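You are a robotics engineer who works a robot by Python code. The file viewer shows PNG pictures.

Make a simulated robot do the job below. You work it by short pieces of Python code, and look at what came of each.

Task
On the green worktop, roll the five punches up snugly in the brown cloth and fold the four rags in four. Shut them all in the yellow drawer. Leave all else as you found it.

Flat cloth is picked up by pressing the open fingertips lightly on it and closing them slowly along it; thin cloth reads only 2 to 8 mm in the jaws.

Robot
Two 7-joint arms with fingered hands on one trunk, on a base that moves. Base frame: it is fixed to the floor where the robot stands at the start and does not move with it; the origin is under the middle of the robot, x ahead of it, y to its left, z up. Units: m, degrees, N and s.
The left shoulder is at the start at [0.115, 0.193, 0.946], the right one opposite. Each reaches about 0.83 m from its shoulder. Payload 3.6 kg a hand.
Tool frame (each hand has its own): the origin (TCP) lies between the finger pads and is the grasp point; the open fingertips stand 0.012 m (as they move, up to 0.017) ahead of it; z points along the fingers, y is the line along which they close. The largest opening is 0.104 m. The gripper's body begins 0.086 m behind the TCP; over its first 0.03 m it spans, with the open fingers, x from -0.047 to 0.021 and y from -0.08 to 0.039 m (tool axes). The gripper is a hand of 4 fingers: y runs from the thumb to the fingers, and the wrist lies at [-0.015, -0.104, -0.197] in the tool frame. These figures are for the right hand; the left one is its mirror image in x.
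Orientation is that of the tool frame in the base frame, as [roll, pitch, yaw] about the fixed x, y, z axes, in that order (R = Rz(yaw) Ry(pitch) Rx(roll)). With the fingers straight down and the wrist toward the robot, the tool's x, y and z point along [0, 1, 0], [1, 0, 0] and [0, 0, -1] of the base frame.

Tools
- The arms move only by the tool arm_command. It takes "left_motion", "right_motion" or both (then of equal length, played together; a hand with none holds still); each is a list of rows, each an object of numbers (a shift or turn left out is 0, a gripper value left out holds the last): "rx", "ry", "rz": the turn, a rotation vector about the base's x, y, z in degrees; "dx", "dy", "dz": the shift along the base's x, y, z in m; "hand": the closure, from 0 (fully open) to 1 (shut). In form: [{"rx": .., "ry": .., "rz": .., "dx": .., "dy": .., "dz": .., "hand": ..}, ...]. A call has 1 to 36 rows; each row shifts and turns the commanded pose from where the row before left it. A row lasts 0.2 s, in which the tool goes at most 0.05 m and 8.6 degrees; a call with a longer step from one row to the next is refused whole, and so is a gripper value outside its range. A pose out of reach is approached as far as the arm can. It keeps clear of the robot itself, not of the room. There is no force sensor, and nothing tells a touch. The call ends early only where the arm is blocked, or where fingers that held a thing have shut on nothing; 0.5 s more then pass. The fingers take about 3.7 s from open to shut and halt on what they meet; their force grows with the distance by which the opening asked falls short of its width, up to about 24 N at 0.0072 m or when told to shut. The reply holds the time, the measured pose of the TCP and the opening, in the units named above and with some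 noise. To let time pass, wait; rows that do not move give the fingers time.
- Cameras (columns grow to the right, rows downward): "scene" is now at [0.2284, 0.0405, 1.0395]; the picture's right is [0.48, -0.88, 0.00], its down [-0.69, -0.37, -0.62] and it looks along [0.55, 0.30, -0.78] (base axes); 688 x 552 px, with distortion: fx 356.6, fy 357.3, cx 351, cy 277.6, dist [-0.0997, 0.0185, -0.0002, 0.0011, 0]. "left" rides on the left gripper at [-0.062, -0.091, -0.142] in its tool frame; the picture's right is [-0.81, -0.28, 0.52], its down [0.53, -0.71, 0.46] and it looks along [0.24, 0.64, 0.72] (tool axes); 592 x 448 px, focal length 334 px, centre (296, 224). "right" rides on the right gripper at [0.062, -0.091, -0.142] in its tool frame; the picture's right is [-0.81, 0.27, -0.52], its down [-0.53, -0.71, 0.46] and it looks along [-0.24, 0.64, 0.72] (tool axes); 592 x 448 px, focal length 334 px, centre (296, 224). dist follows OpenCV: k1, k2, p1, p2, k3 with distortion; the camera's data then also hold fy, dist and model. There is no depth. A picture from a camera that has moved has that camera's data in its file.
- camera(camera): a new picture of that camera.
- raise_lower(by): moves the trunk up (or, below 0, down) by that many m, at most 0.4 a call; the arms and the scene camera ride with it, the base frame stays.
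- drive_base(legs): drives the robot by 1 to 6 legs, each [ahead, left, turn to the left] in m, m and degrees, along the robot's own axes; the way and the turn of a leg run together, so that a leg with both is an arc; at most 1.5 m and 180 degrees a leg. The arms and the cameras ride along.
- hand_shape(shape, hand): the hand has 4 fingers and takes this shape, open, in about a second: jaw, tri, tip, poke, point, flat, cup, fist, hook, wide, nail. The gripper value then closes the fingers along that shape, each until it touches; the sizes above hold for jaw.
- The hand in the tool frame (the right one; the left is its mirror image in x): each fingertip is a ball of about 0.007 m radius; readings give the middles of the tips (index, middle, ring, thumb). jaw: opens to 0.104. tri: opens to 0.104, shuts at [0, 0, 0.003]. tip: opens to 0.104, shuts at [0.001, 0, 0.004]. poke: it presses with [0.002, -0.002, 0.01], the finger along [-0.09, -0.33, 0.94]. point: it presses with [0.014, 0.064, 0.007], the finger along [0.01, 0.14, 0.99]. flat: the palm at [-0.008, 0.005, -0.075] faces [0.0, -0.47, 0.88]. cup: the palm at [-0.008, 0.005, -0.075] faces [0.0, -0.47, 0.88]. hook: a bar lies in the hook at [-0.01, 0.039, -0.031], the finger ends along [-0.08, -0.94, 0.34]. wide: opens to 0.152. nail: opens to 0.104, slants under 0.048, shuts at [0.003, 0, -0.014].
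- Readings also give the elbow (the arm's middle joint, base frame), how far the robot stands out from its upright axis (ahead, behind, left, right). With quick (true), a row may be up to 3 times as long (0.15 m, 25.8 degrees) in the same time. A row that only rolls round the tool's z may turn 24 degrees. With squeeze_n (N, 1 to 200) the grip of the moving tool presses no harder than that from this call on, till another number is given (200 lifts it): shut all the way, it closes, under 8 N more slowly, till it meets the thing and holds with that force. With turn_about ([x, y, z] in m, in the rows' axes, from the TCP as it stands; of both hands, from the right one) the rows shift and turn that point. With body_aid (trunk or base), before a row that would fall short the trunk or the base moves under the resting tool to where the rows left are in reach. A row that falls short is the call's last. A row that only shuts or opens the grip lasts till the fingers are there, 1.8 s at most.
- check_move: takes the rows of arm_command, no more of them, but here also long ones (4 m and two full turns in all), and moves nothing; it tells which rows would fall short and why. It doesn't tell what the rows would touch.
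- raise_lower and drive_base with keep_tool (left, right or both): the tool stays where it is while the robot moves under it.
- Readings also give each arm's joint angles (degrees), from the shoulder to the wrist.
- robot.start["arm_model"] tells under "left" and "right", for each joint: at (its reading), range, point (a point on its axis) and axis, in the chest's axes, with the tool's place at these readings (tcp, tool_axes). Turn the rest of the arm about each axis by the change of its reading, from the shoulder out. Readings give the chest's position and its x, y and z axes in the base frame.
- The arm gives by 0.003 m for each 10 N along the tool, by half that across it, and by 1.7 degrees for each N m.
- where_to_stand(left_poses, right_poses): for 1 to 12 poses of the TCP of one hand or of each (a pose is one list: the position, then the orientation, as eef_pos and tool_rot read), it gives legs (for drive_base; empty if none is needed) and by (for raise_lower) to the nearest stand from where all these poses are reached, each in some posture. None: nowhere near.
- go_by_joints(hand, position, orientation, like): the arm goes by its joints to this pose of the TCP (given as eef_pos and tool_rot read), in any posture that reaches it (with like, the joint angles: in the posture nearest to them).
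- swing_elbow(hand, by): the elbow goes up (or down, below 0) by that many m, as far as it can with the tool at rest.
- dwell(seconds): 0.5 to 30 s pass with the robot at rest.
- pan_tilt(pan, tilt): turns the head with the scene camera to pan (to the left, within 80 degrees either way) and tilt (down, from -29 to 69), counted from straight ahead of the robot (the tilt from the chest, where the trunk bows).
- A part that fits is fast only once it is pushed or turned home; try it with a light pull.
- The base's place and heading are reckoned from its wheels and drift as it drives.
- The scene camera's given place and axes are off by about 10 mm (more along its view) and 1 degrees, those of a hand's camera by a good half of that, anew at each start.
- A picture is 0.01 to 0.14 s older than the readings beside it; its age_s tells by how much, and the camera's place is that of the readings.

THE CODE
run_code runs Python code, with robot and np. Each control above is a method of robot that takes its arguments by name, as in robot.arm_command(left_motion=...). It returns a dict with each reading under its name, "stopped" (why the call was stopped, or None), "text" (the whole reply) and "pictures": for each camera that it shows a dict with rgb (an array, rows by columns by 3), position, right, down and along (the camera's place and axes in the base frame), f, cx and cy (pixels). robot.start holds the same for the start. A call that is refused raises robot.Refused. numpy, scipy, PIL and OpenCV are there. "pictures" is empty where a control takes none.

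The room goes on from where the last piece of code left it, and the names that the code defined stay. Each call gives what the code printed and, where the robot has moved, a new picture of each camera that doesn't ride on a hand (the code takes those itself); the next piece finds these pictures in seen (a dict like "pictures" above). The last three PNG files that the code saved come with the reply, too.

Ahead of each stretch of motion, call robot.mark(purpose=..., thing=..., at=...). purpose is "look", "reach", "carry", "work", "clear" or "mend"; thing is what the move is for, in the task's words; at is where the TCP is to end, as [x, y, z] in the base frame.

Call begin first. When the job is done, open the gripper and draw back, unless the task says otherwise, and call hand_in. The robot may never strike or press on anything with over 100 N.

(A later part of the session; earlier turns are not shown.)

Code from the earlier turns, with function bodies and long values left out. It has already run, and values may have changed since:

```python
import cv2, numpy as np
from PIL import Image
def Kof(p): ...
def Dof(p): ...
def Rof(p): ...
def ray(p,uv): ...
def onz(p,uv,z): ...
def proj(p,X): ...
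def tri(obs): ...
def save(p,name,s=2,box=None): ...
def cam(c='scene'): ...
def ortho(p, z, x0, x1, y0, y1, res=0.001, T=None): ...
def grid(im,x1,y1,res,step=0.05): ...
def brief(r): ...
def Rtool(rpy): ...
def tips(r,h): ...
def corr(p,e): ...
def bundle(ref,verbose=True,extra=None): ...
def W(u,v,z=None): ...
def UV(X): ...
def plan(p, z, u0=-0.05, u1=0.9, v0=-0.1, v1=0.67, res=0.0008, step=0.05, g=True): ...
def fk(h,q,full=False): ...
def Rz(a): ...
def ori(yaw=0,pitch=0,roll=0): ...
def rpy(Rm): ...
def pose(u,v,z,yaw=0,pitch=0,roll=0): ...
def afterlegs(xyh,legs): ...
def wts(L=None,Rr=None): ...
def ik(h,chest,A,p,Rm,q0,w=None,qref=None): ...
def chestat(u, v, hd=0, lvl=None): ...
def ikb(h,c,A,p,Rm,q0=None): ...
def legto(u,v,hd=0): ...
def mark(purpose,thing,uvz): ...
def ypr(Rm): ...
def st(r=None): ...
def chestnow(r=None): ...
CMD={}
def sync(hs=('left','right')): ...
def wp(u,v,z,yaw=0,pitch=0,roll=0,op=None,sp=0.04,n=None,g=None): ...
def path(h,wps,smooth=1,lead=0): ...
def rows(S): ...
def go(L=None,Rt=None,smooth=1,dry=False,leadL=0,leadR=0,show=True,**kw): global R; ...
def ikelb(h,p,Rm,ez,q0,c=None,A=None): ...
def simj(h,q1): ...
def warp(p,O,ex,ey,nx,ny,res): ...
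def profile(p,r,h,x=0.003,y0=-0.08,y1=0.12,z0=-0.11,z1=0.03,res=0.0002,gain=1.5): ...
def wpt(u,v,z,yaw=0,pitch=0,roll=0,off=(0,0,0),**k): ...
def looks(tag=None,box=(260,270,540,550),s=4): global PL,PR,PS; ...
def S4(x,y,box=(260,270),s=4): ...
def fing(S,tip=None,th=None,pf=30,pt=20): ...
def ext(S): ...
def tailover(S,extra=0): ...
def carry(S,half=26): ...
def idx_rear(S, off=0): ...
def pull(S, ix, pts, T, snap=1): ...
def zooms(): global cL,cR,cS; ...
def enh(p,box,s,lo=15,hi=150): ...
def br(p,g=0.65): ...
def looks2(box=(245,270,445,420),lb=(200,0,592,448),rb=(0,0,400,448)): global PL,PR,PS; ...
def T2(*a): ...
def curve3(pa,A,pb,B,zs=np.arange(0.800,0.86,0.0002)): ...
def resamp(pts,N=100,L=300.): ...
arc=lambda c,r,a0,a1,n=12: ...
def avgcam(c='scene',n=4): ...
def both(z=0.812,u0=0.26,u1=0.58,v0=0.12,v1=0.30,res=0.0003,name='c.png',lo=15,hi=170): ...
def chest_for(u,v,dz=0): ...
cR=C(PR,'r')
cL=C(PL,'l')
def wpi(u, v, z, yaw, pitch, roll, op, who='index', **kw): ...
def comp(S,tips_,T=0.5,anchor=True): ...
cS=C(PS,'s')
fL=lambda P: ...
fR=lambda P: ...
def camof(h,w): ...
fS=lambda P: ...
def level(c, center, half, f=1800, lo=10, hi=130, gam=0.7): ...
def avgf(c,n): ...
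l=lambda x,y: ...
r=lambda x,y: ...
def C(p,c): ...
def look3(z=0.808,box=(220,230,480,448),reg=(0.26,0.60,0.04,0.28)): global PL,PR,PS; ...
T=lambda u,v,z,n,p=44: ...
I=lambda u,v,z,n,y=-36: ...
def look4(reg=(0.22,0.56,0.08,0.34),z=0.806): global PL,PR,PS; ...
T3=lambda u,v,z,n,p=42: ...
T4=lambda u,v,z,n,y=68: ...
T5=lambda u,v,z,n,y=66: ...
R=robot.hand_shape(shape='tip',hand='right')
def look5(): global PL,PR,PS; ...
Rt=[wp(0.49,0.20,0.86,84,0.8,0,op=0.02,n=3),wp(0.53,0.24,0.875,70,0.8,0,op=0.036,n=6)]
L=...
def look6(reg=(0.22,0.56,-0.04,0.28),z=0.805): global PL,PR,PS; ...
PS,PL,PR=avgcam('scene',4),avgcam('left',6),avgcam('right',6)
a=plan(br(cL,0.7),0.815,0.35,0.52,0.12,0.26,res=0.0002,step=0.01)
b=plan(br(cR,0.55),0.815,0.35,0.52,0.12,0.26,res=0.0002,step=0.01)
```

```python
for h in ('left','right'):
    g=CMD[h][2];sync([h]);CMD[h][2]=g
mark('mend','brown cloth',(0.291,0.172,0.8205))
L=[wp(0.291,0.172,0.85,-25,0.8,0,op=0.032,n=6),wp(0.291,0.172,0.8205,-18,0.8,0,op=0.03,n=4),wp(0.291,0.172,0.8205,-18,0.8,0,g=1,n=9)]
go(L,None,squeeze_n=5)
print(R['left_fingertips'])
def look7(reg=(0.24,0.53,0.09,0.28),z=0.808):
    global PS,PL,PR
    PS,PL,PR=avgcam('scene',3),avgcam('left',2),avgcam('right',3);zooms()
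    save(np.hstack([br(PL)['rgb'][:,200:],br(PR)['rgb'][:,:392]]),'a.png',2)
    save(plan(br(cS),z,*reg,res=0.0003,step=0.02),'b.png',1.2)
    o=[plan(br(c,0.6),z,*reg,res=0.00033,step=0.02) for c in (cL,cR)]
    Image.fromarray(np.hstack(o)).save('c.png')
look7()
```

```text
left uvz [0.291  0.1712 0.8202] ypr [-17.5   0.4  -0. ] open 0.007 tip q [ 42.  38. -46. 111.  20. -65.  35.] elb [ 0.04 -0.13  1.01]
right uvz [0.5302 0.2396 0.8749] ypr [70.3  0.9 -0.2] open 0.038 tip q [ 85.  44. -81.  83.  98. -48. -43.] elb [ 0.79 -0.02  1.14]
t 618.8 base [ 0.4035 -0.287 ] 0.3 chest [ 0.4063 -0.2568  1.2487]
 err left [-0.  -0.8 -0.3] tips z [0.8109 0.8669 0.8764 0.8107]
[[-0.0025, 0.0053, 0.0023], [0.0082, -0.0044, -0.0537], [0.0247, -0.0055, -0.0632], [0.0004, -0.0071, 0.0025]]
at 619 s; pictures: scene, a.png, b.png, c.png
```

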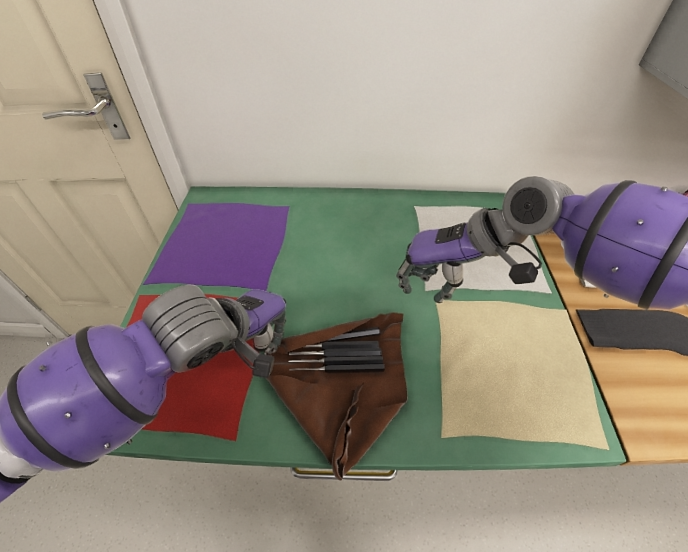

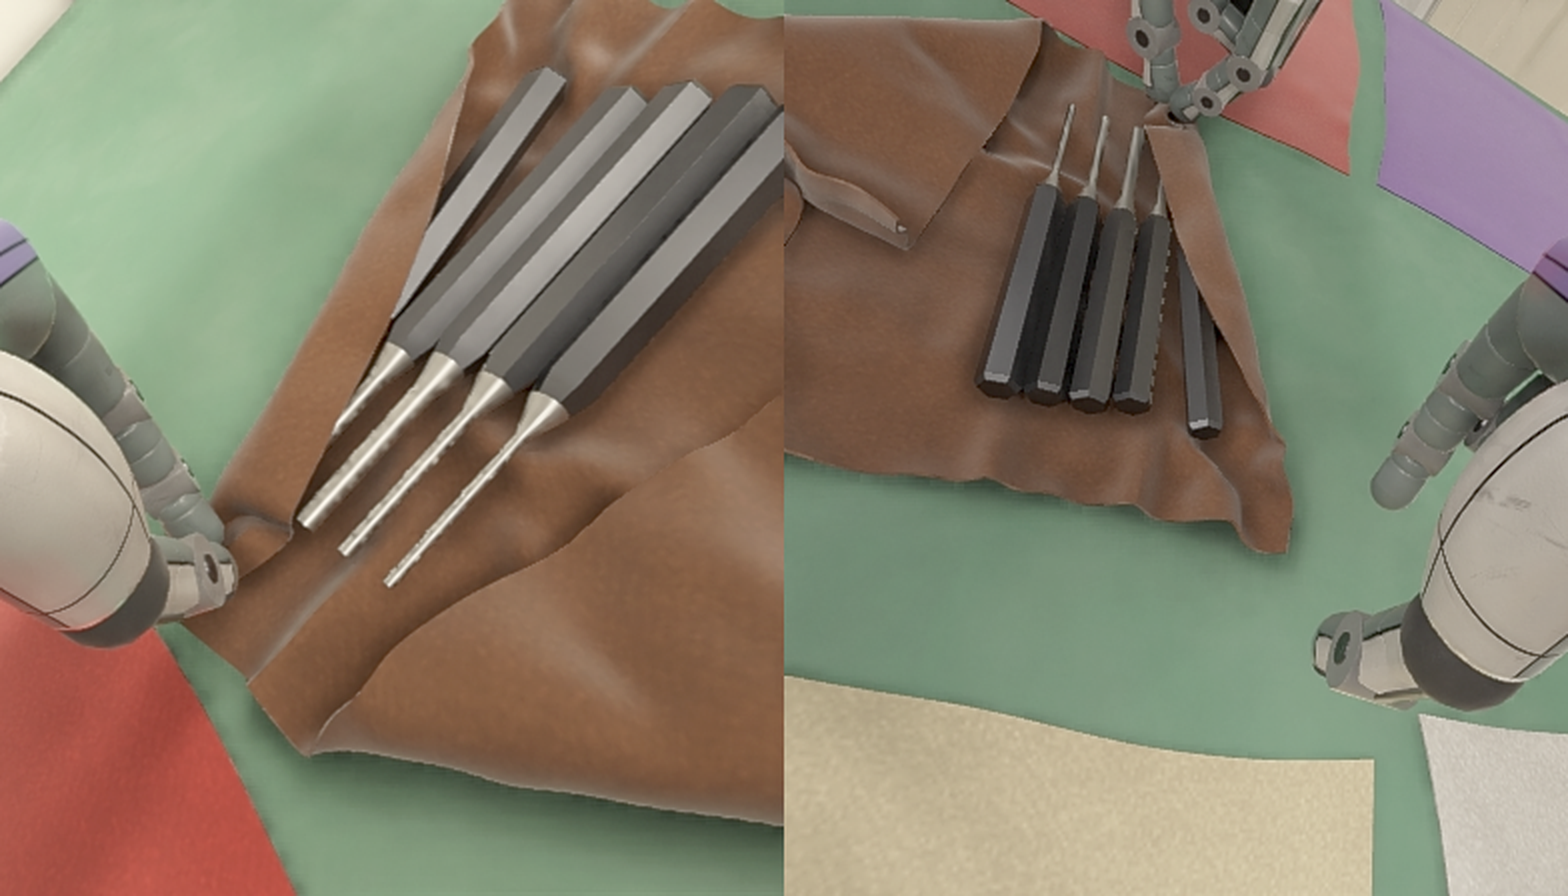

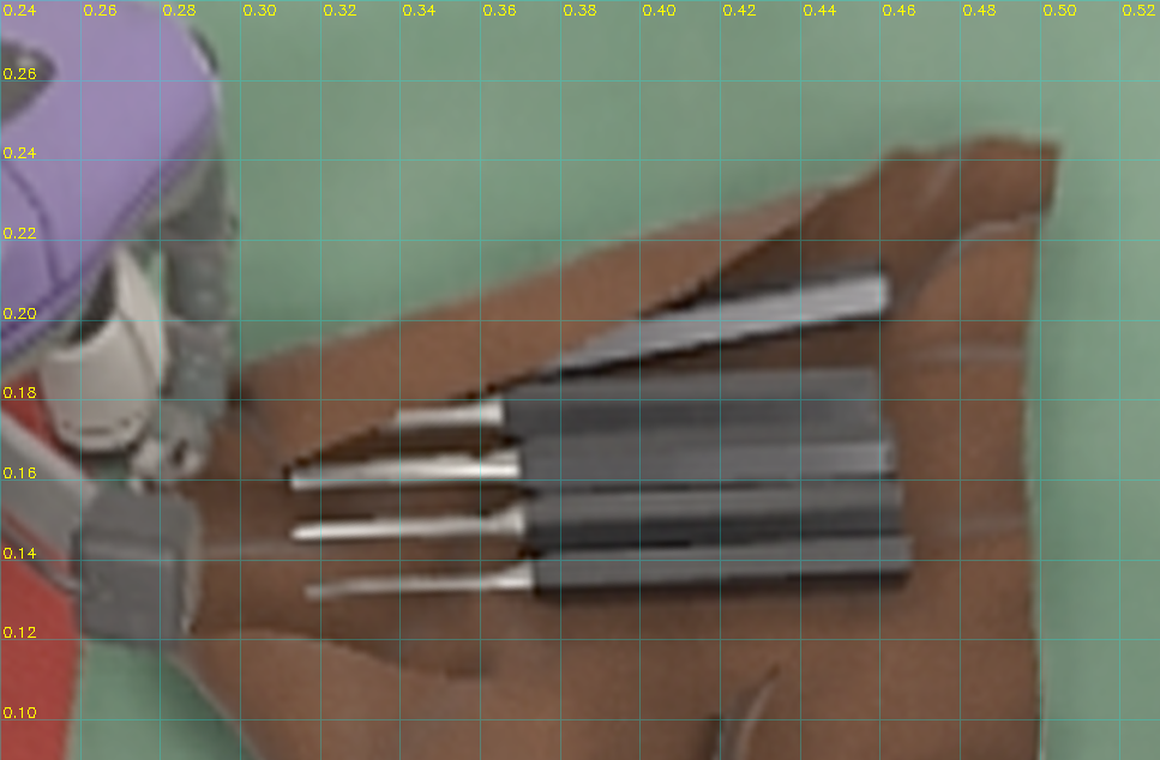

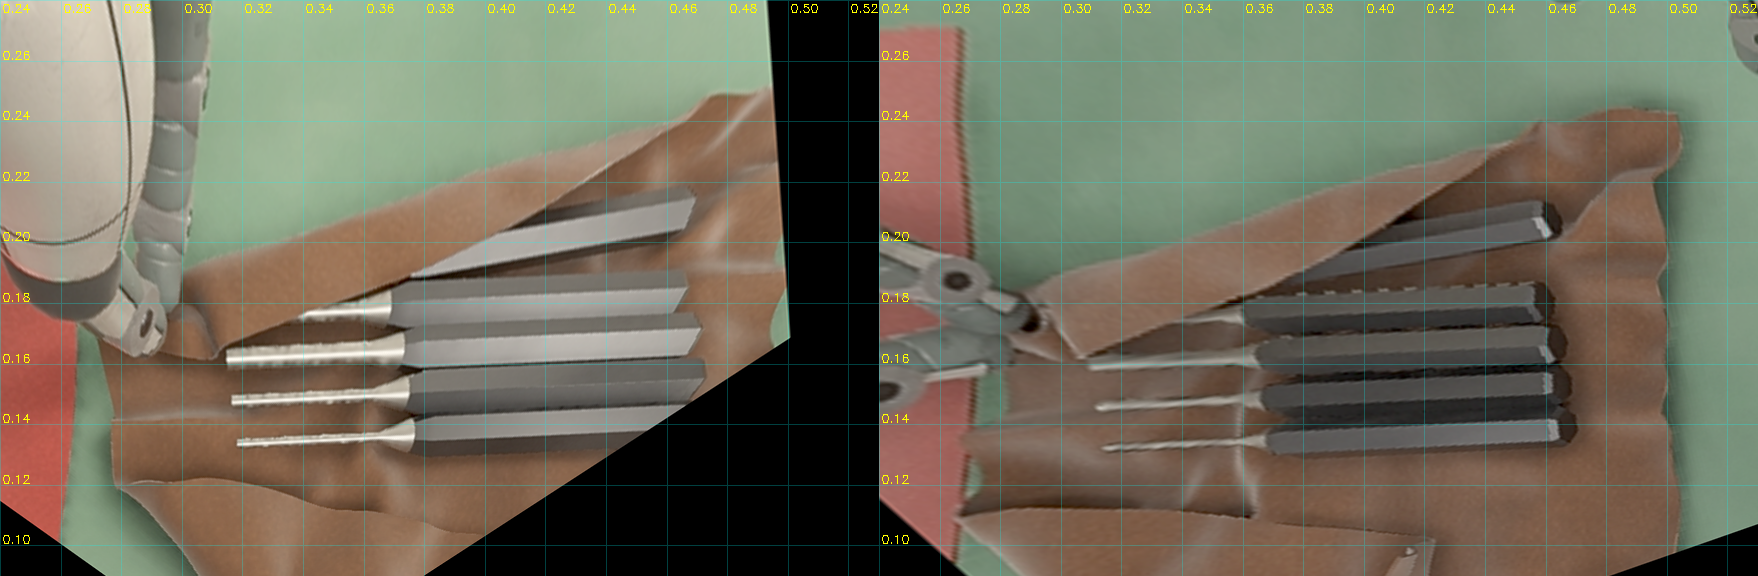

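```python
mark('mend','brown cloth',(0.276,0.212,0.828))
L=[wp(0.285,0.182,0.836,-18,0.8,0,g=1,n=4),wp(0.276,0.212,0.828,-18,0.8,0,g=1,n=5)]
go(L,None,squeeze_n=7)
look7()
```

```text
STOPPED: stopped in row 6 (left hand): the held thing left the tool; the commanded pose is now the measured one
left uvz [0.283  0.1877 0.8338] ypr [-17.5   0.4   0.1] open 0.0 tip q [ 44.  38. -45. 110.  24. -66.  33.] elb [ 0.04 -0.12  1.01]
right uvz [0.5302 0.2398 0.8748] ypr [70.3  0.9 -0.2] open 0.038 tip q [ 85.  44. -81.  83.  98. -48. -43.] elb [ 0.79 -0.02  1.14]
t 620.2 base [ 0.4035 -0.287 ] 0.3 chest [ 0.4064 -0.2567  1.2487]
Traceback (most recent call last):
  File "code226", line 3, in <module>
    go(L,None,squeeze_n=7)
    ~~^^^^^^^^^^^^^^^^^^^^
  File "code14", line 51, in go
    st();sync(list(S));raise RuntimeError('stopped: '+str(R['stopped']))
                       ^^^^^^^^^^^^^^^^^^^^^^^^^^^^^^^^^^^^^^^^^^^^^^^^^
RuntimeError: stopped: stopped in row 6 (left hand): the held thing left the tool; the commanded pose is now the measured one
at 620 s; pictures: scene
```

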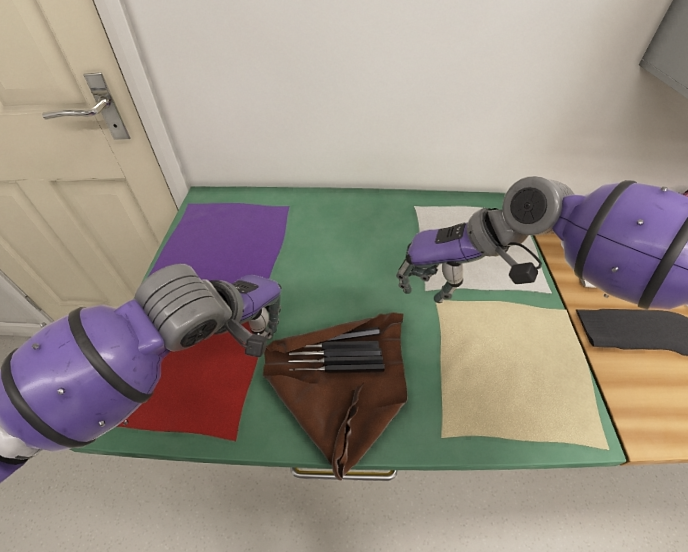

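```python
CMD['left'][2]=1.0
look7()
a=level(cL,W(0.295,0.172,0.81),(450,330),f=3000,lo=20,hi=170);b=level(cR,W(0.295,0.175,0.808),(450,330),f=6500,lo=10,hi=140)
Image.fromarray(np.hstack([a,b])).save('b.png')
```

```text
at 620 s; pictures: a.png, c.png, b.png
```

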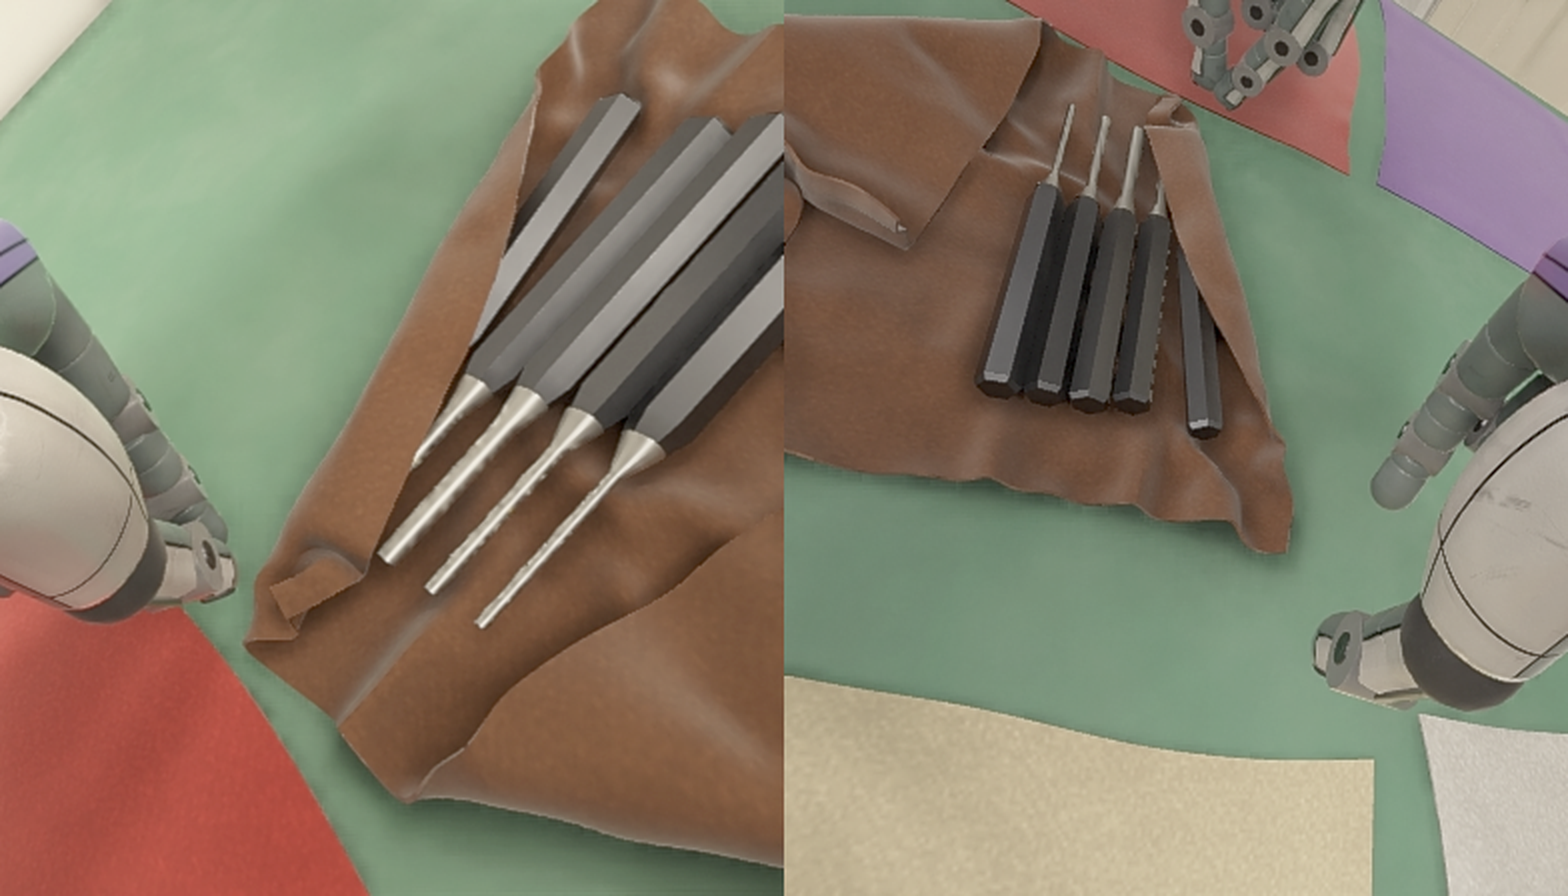

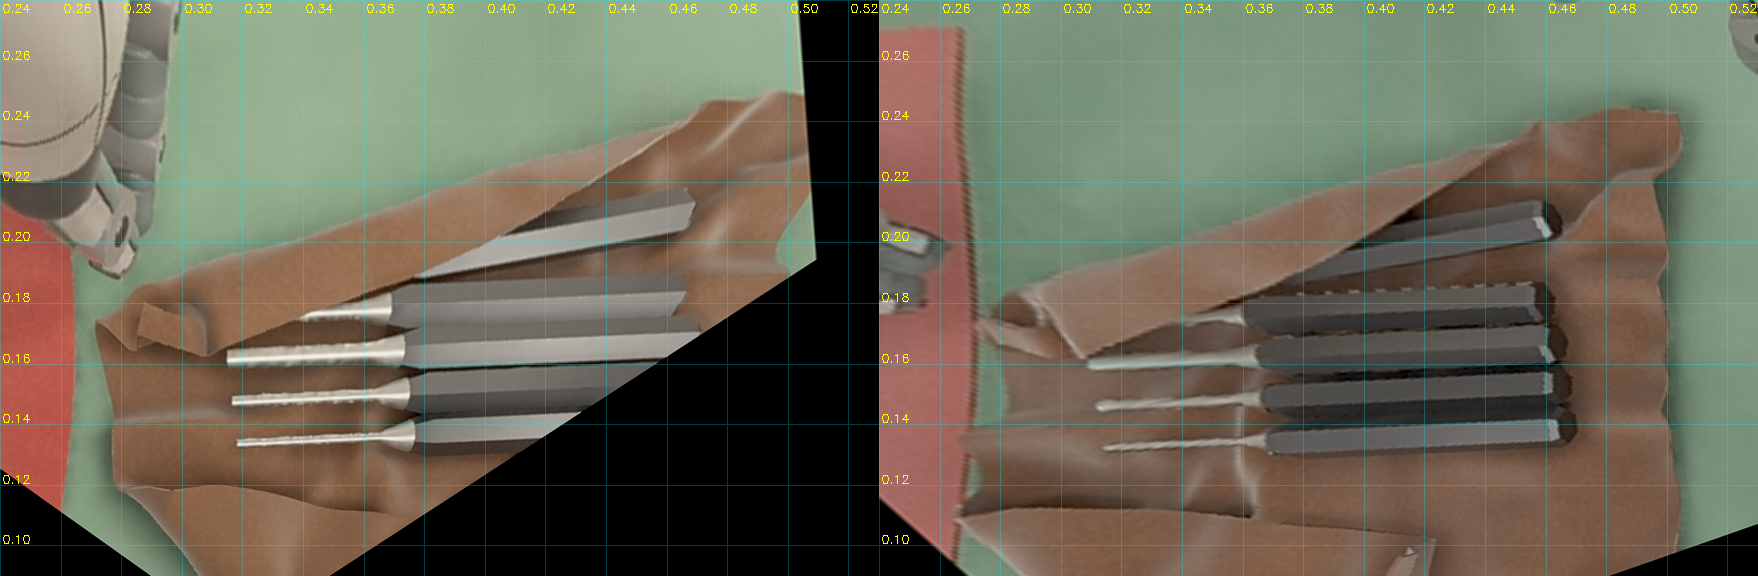

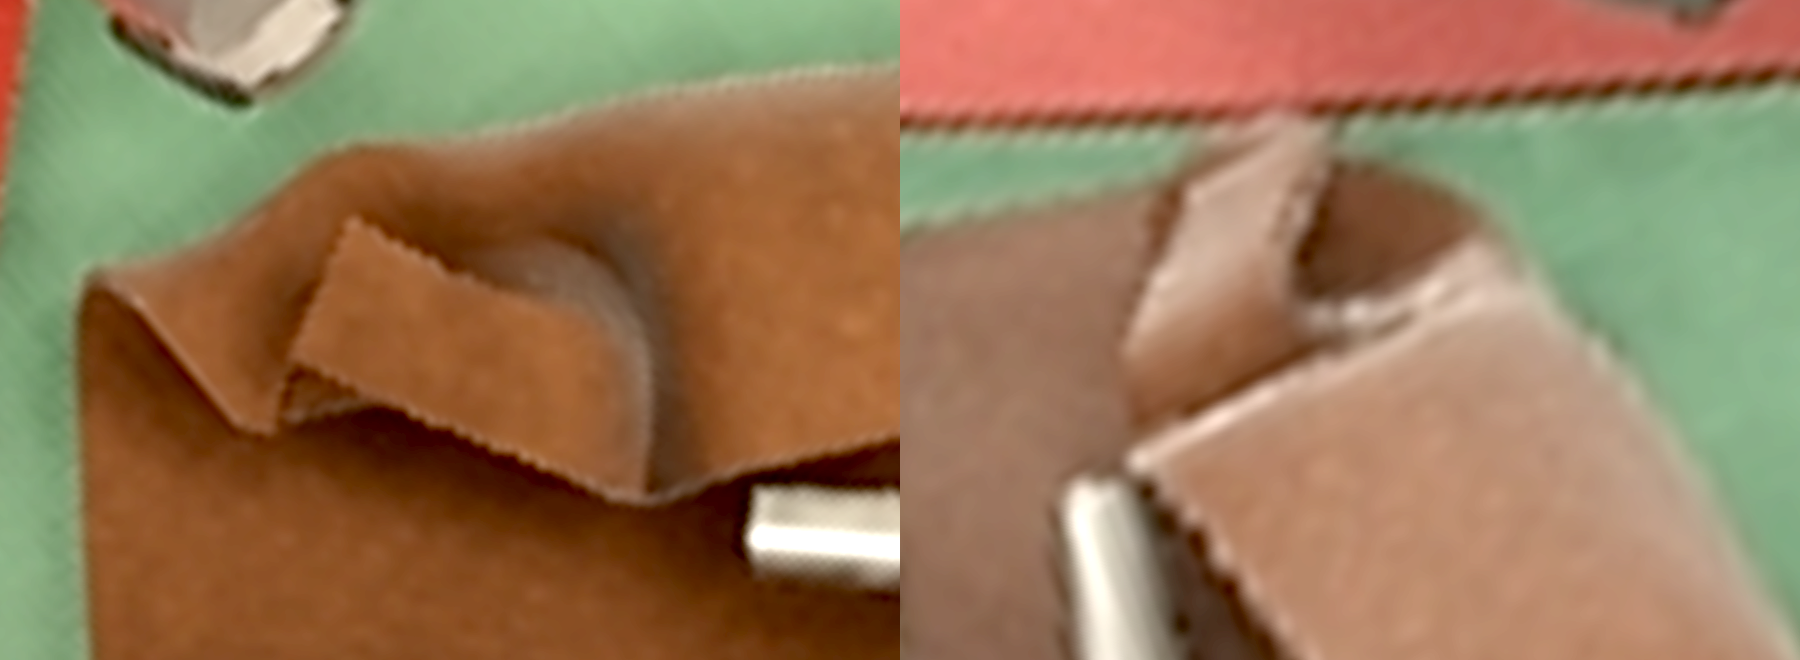

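```python
mark('mend','brown cloth',(0.483,0.230,0.8125))
L=[wp(0.275,0.185,0.86,-25,0.8,0,op=0.035,n=7)]
Rt=[wp(0.485,0.242,0.845,14,0.8,0,op=0.03,n=8),wp(0.483,0.2415,0.8125,10,0.8,0,op=0.027,n=4),wp(0.483,0.2415,0.8125,10,0.8,0,op=0.027,n=1),wp(0.485,0.230,0.8125,10,0.8,0,g=1,n=9)]
go(L,Rt,squeeze_n=5)
print(R['right_fingertips'])
look7()
a=level(cL,W(0.48,0.23,0.815),(450,330),f=5000,lo=20,hi=170);b=level(cR,W(0.48,0.23,0.815),(450,330),f=3000,lo=10,hi=140)
Image.fromarray(np.hstack([a,b])).save('b.png')
```

```text
left uvz [0.2749 0.1852 0.86  ] ypr [-24.9   0.8  -0.2] open 0.036 tip q [ 47.  43. -45. 113.  33. -64.  26.] elb [ 0.02 -0.11  1.03]
right uvz [0.4847 0.2289 0.8124] ypr [ 9.9  0.9 -0.1] open 0.0058 tip q [ 70.  36. -79.  98.  22. -60.  64.] elb [ 0.76 -0.03  1.07]
t 625.5 base [ 0.4035 -0.287 ] 0.3 chest [ 0.4064 -0.2567  1.2484]
 err left [-0.1  0.2  0. ] tips z [0.8496 0.8997 0.9091 0.8492]
 err right [-0.3 -1.1 -0.1] tips z [0.8028 0.859  0.8672 0.8035]
[[0.0016, 0.0089, 0.0027], [-0.0091, -0.004, -0.0537], [-0.0246, -0.0075, -0.062], [-0.0002, -0.0067, 0.0018]]
at 631 s; pictures: scene, a.png, c.png, b.png
```

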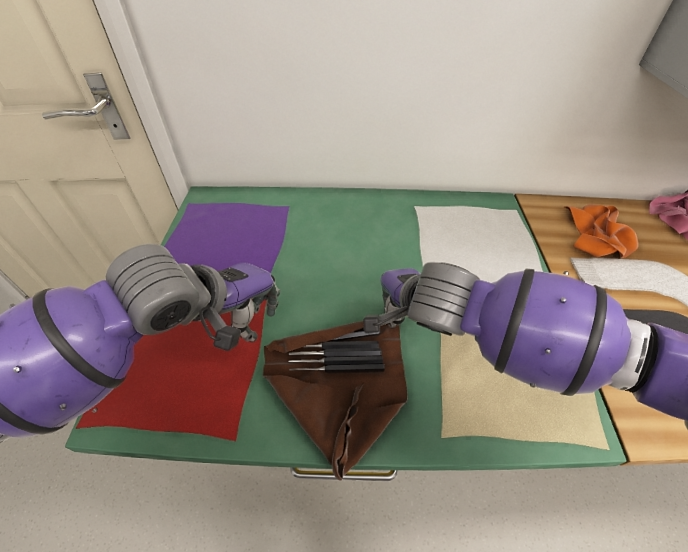

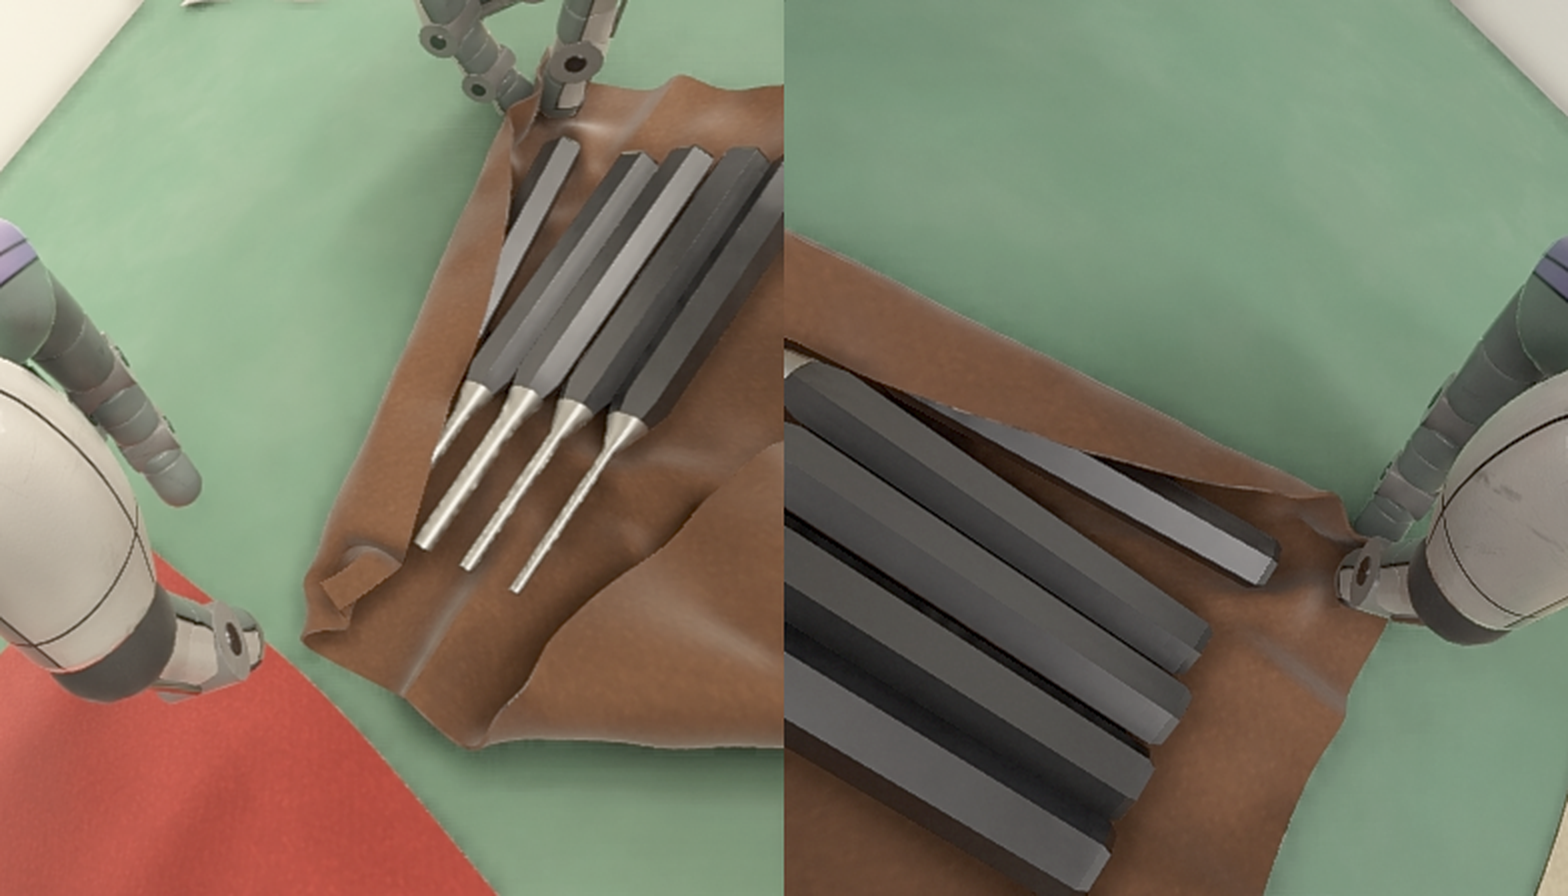

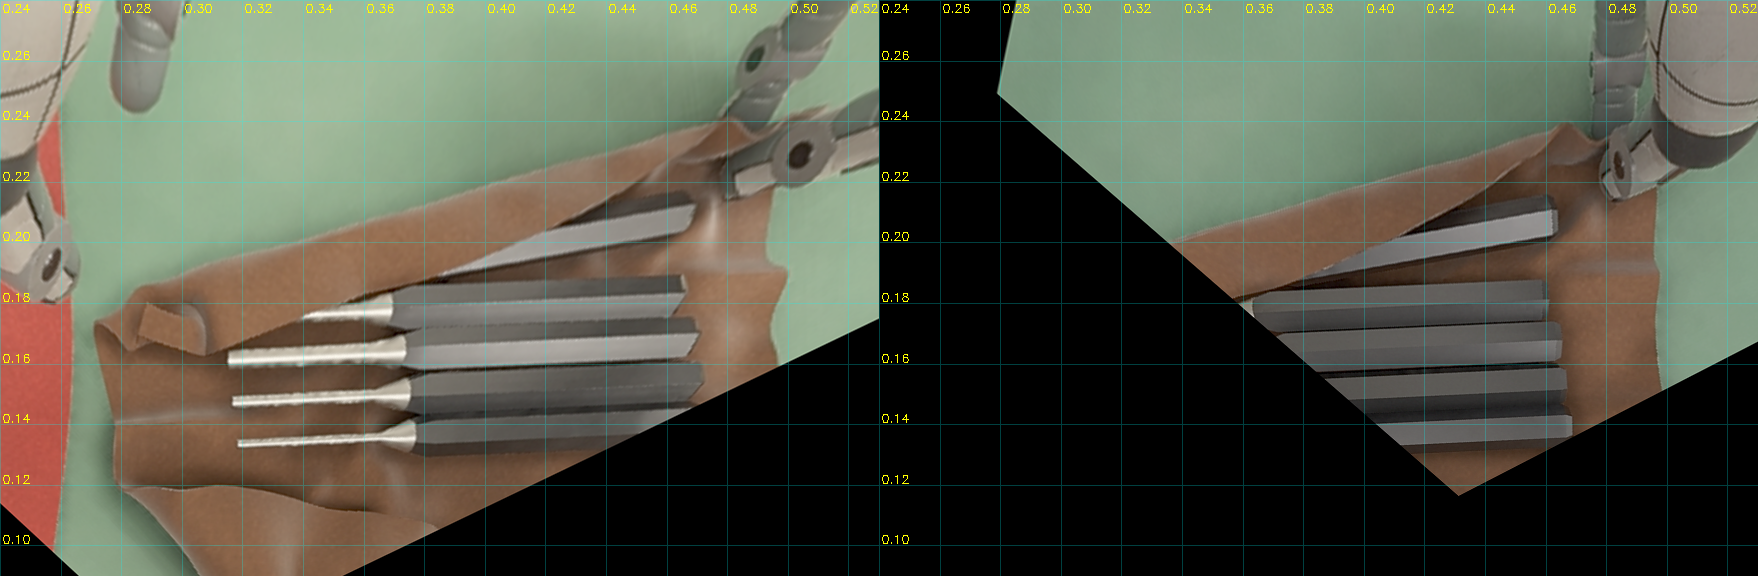

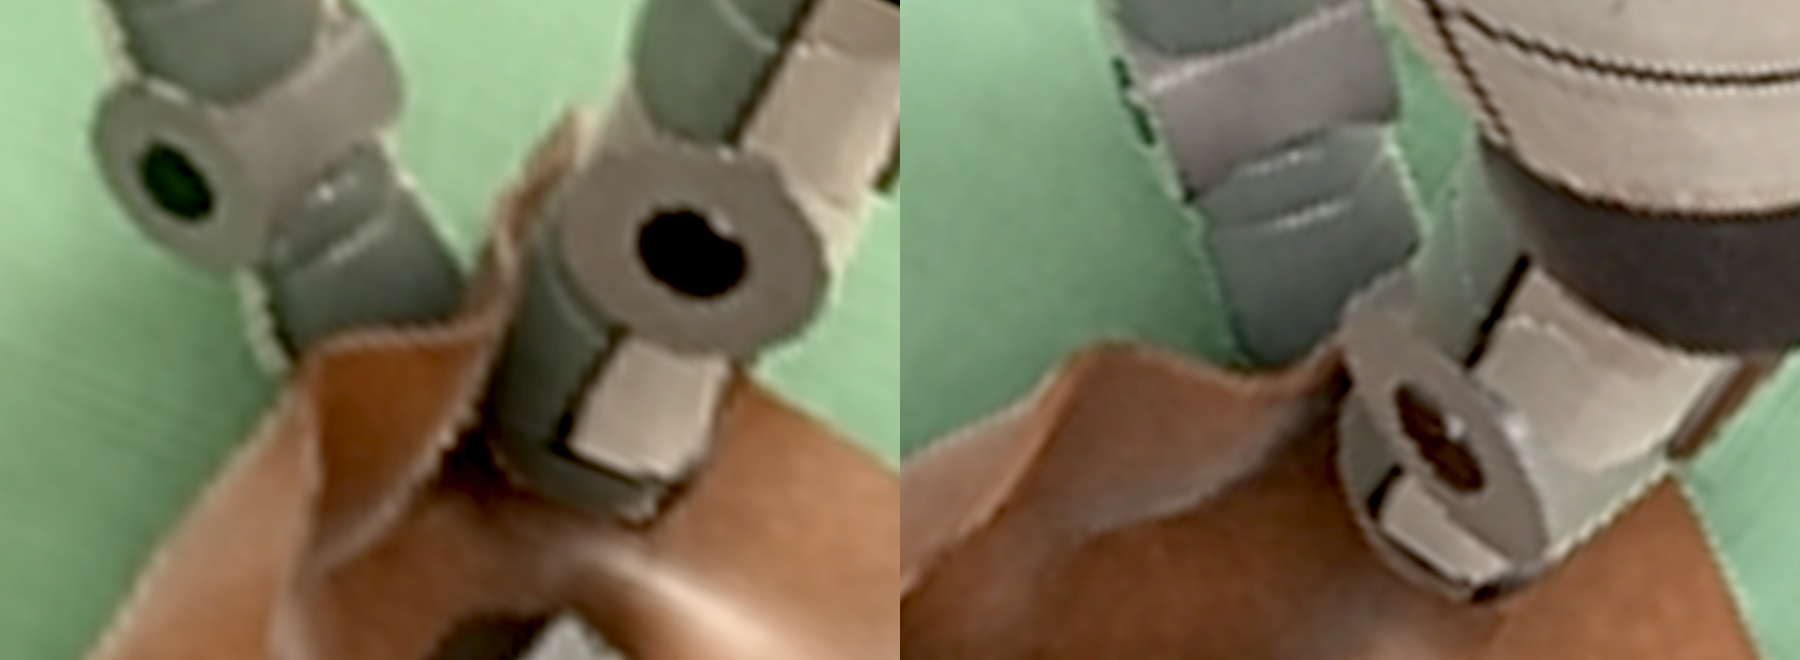

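```python
mark('mend','brown cloth',(0.481,0.156,0.829))
Rt=[wp(0.484,0.226,0.830,10,0.8,0,g=1,n=3),wp(0.482,0.205,0.840,10,0.8,0,g=1,n=3),wp(0.481,0.178,0.837,10,0.8,0,g=1,n=4),wp(0.481,0.156,0.829,10,0.8,0,g=1,n=4)]
go(None,Rt,squeeze_n=7)
look7()
```

```text
left uvz [0.2749 0.1852 0.8599] ypr [-24.9   0.8  -0.2] open 0.036 tip q [ 47.  43. -45. 113.  33. -64.  26.] elb [ 0.02 -0.11  1.03]
right uvz [0.4808 0.1555 0.8285] ypr [ 9.9  0.9 -0.2] open 0.0026 tip q [ 66.  41. -80. 115.  16. -70.  71.] elb [ 0.78 -0.05  1.06]
t 635.2 base [ 0.4035 -0.287 ] 0.3 chest [ 0.4063 -0.2569  1.2491]
 err right [-0.2 -0.5 -0.5] tips z [0.8177 0.8797 0.8864 0.8187]
at 641 s; pictures: scene, a.png, b.png, c.png
```

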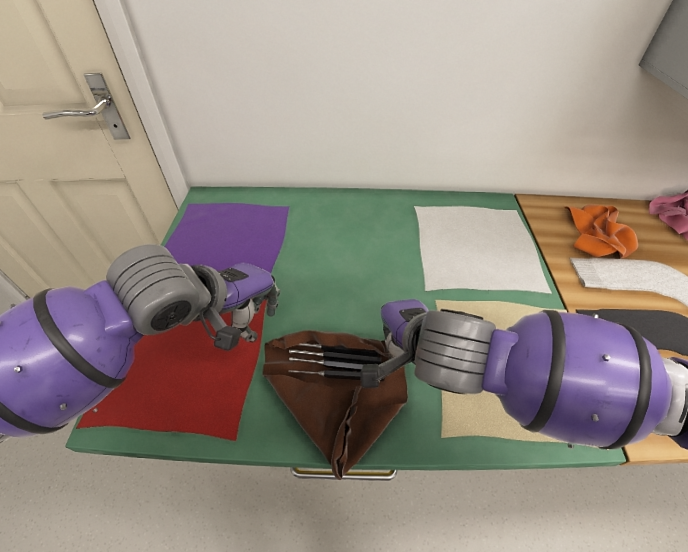

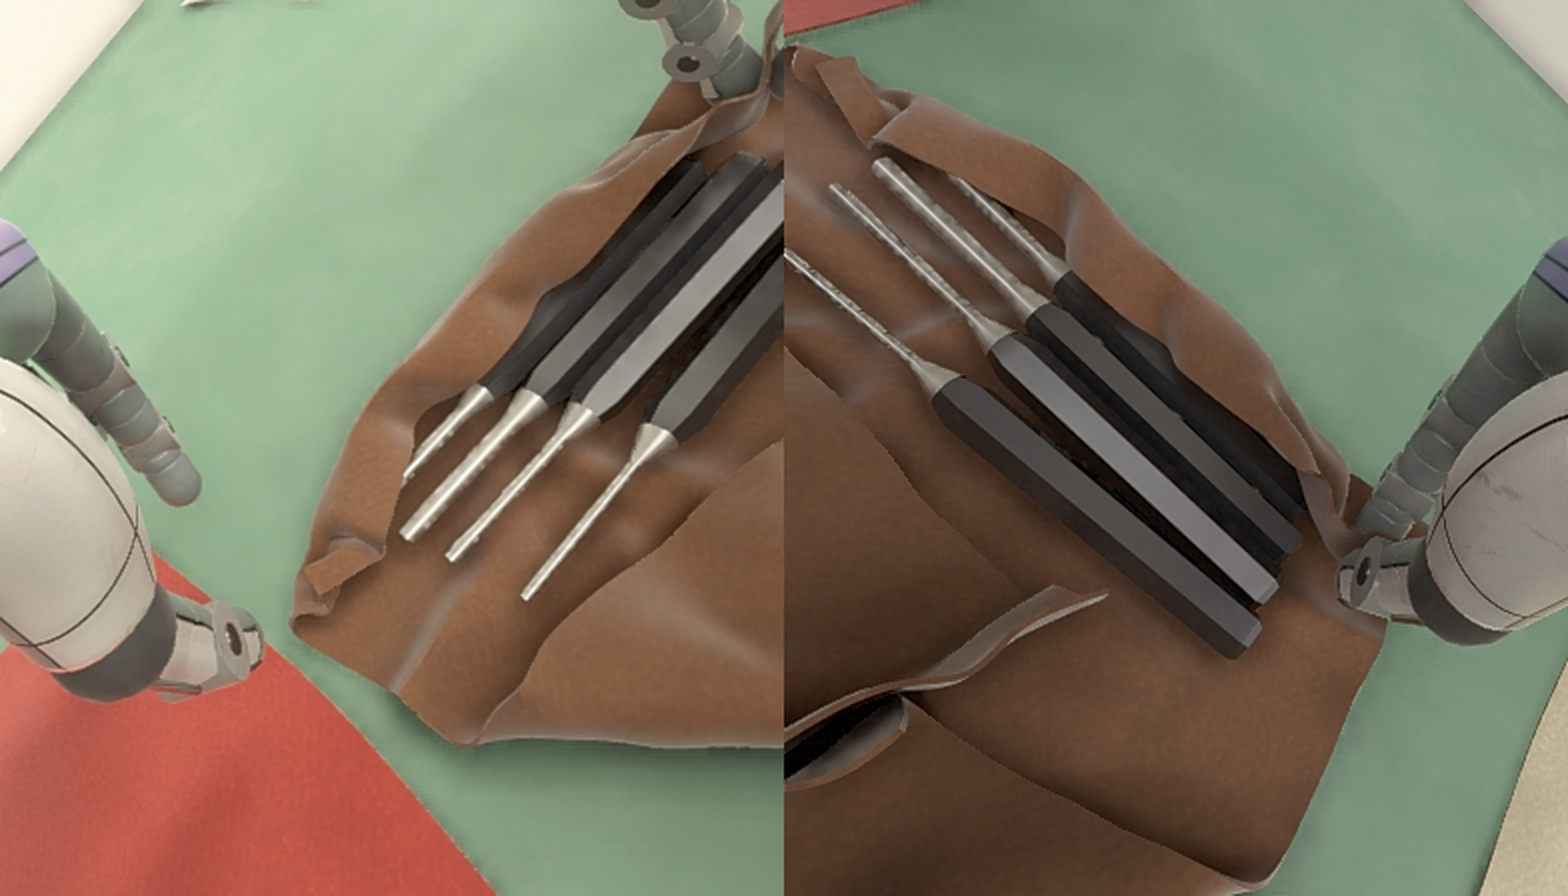

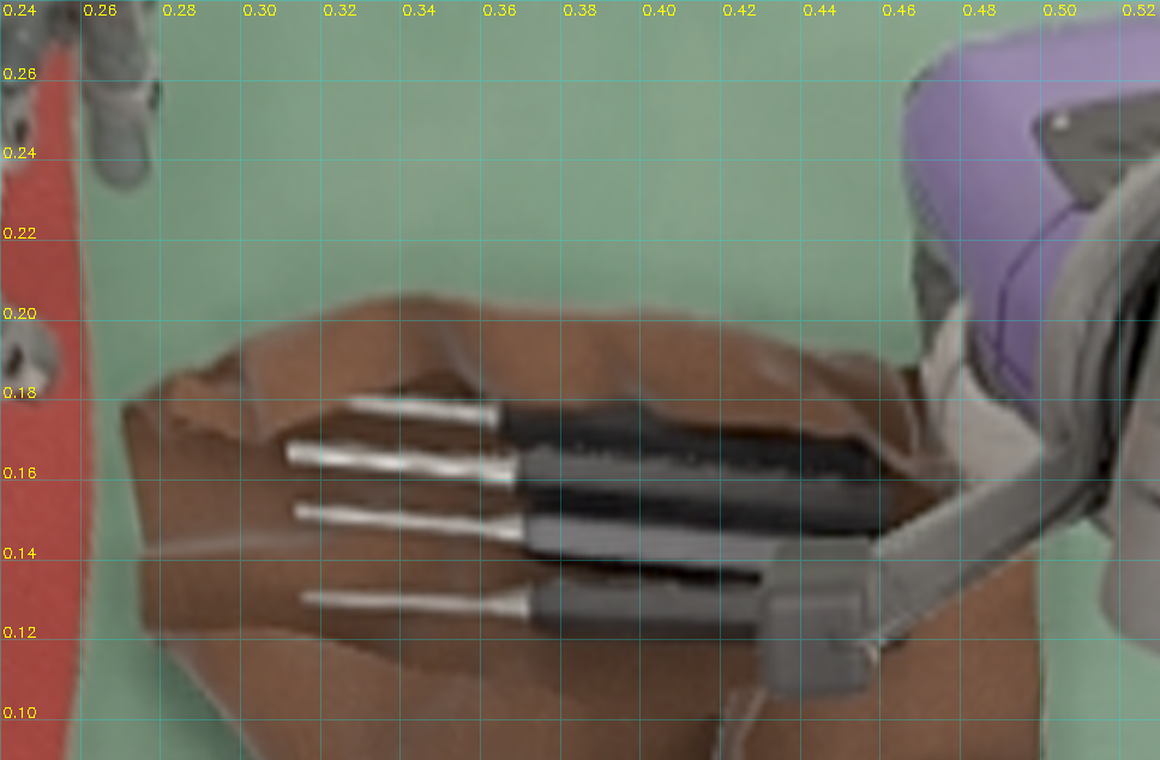

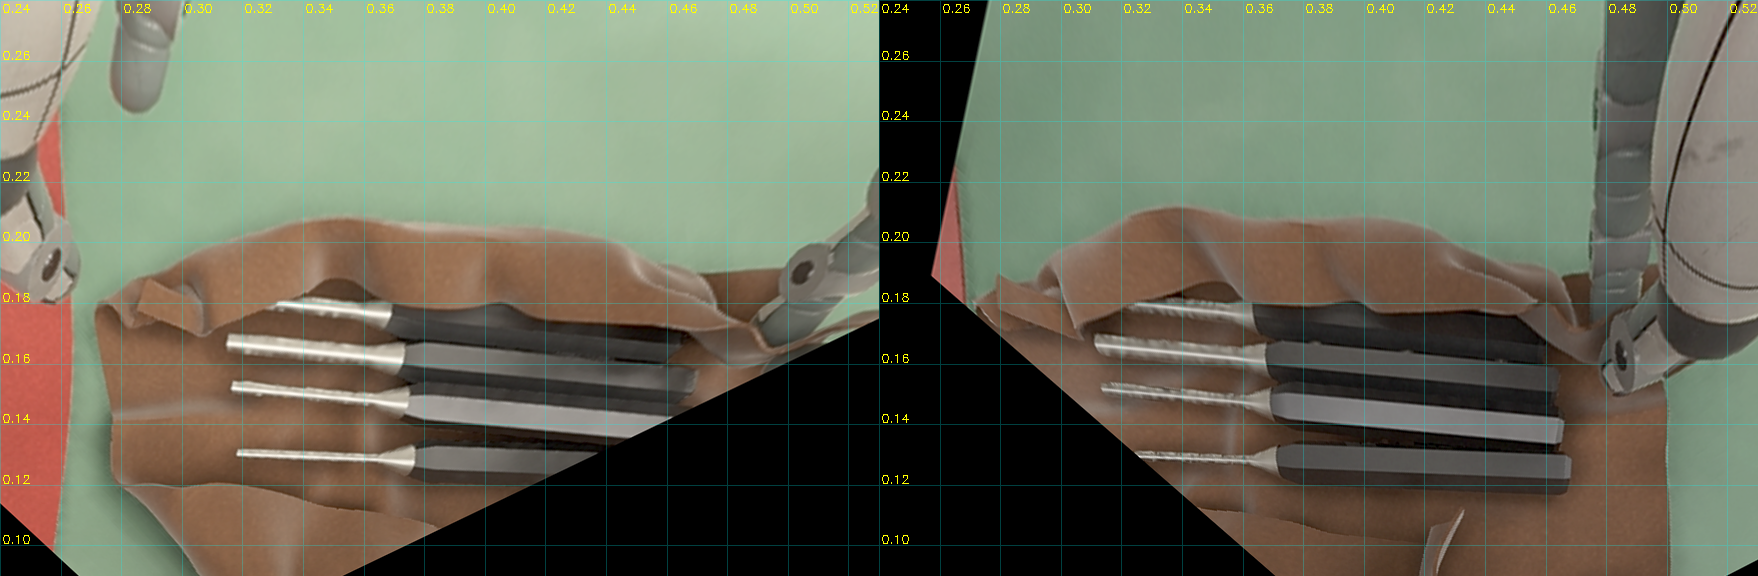

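```python
mark('clear','brown cloth',(0.50,0.13,0.87))
Rt=[wp(0.484,0.151,0.8150,10,0.8,0,g=1,n=4),wp(0.484,0.151,0.8150,10,0.8,0,g=1,n=2),wp(0.484,0.147,0.8170,10,0.8,0,op=0.016,n=5),wp(0.488,0.143,0.845,14,0.8,0,op=0.03,n=3),wp(0.49,0.11,0.885,55,0.8,0,op=0.04,n=6)]
L=[wp(0.275,0.185,0.86,-25,0.8,0,op=0.036,n=12),wp(0.30,0.13,0.885,-58,0.8,0,op=0.04,n=7)]
go(L,Rt,squeeze_n=7)
look6(reg=(0.24,0.54,-0.04,0.24),z=0.81)
```

```text
left uvz [0.2998 0.1297 0.8844] ypr [-58.    0.9  -0.1] open 0.04 tip q [ 52.  50. -50. 117.  60. -58.  -7.] elb [-0.01 -0.11  1.07]
right uvz [0.49   0.1092 0.8853] ypr [54.8  1.   0.1] open 0.0406 tip q [ 83.  56. -90. 123.  50. -43.  22.] elb [ 0.84 -0.06  1.15]
t 646.2 base [ 0.4035 -0.287 ] 0.3 chest [ 0.4063 -0.2568  1.2487]
 err left [-0.2 -0.3 -0.6] tips z [0.8733 0.9242 0.9334 0.8741]
 err right [ 0.  -0.8  0.3] tips z [0.8758 0.9252 0.9346 0.8748]
at 646 s; pictures: scene, a.png, b.png, c.png
```

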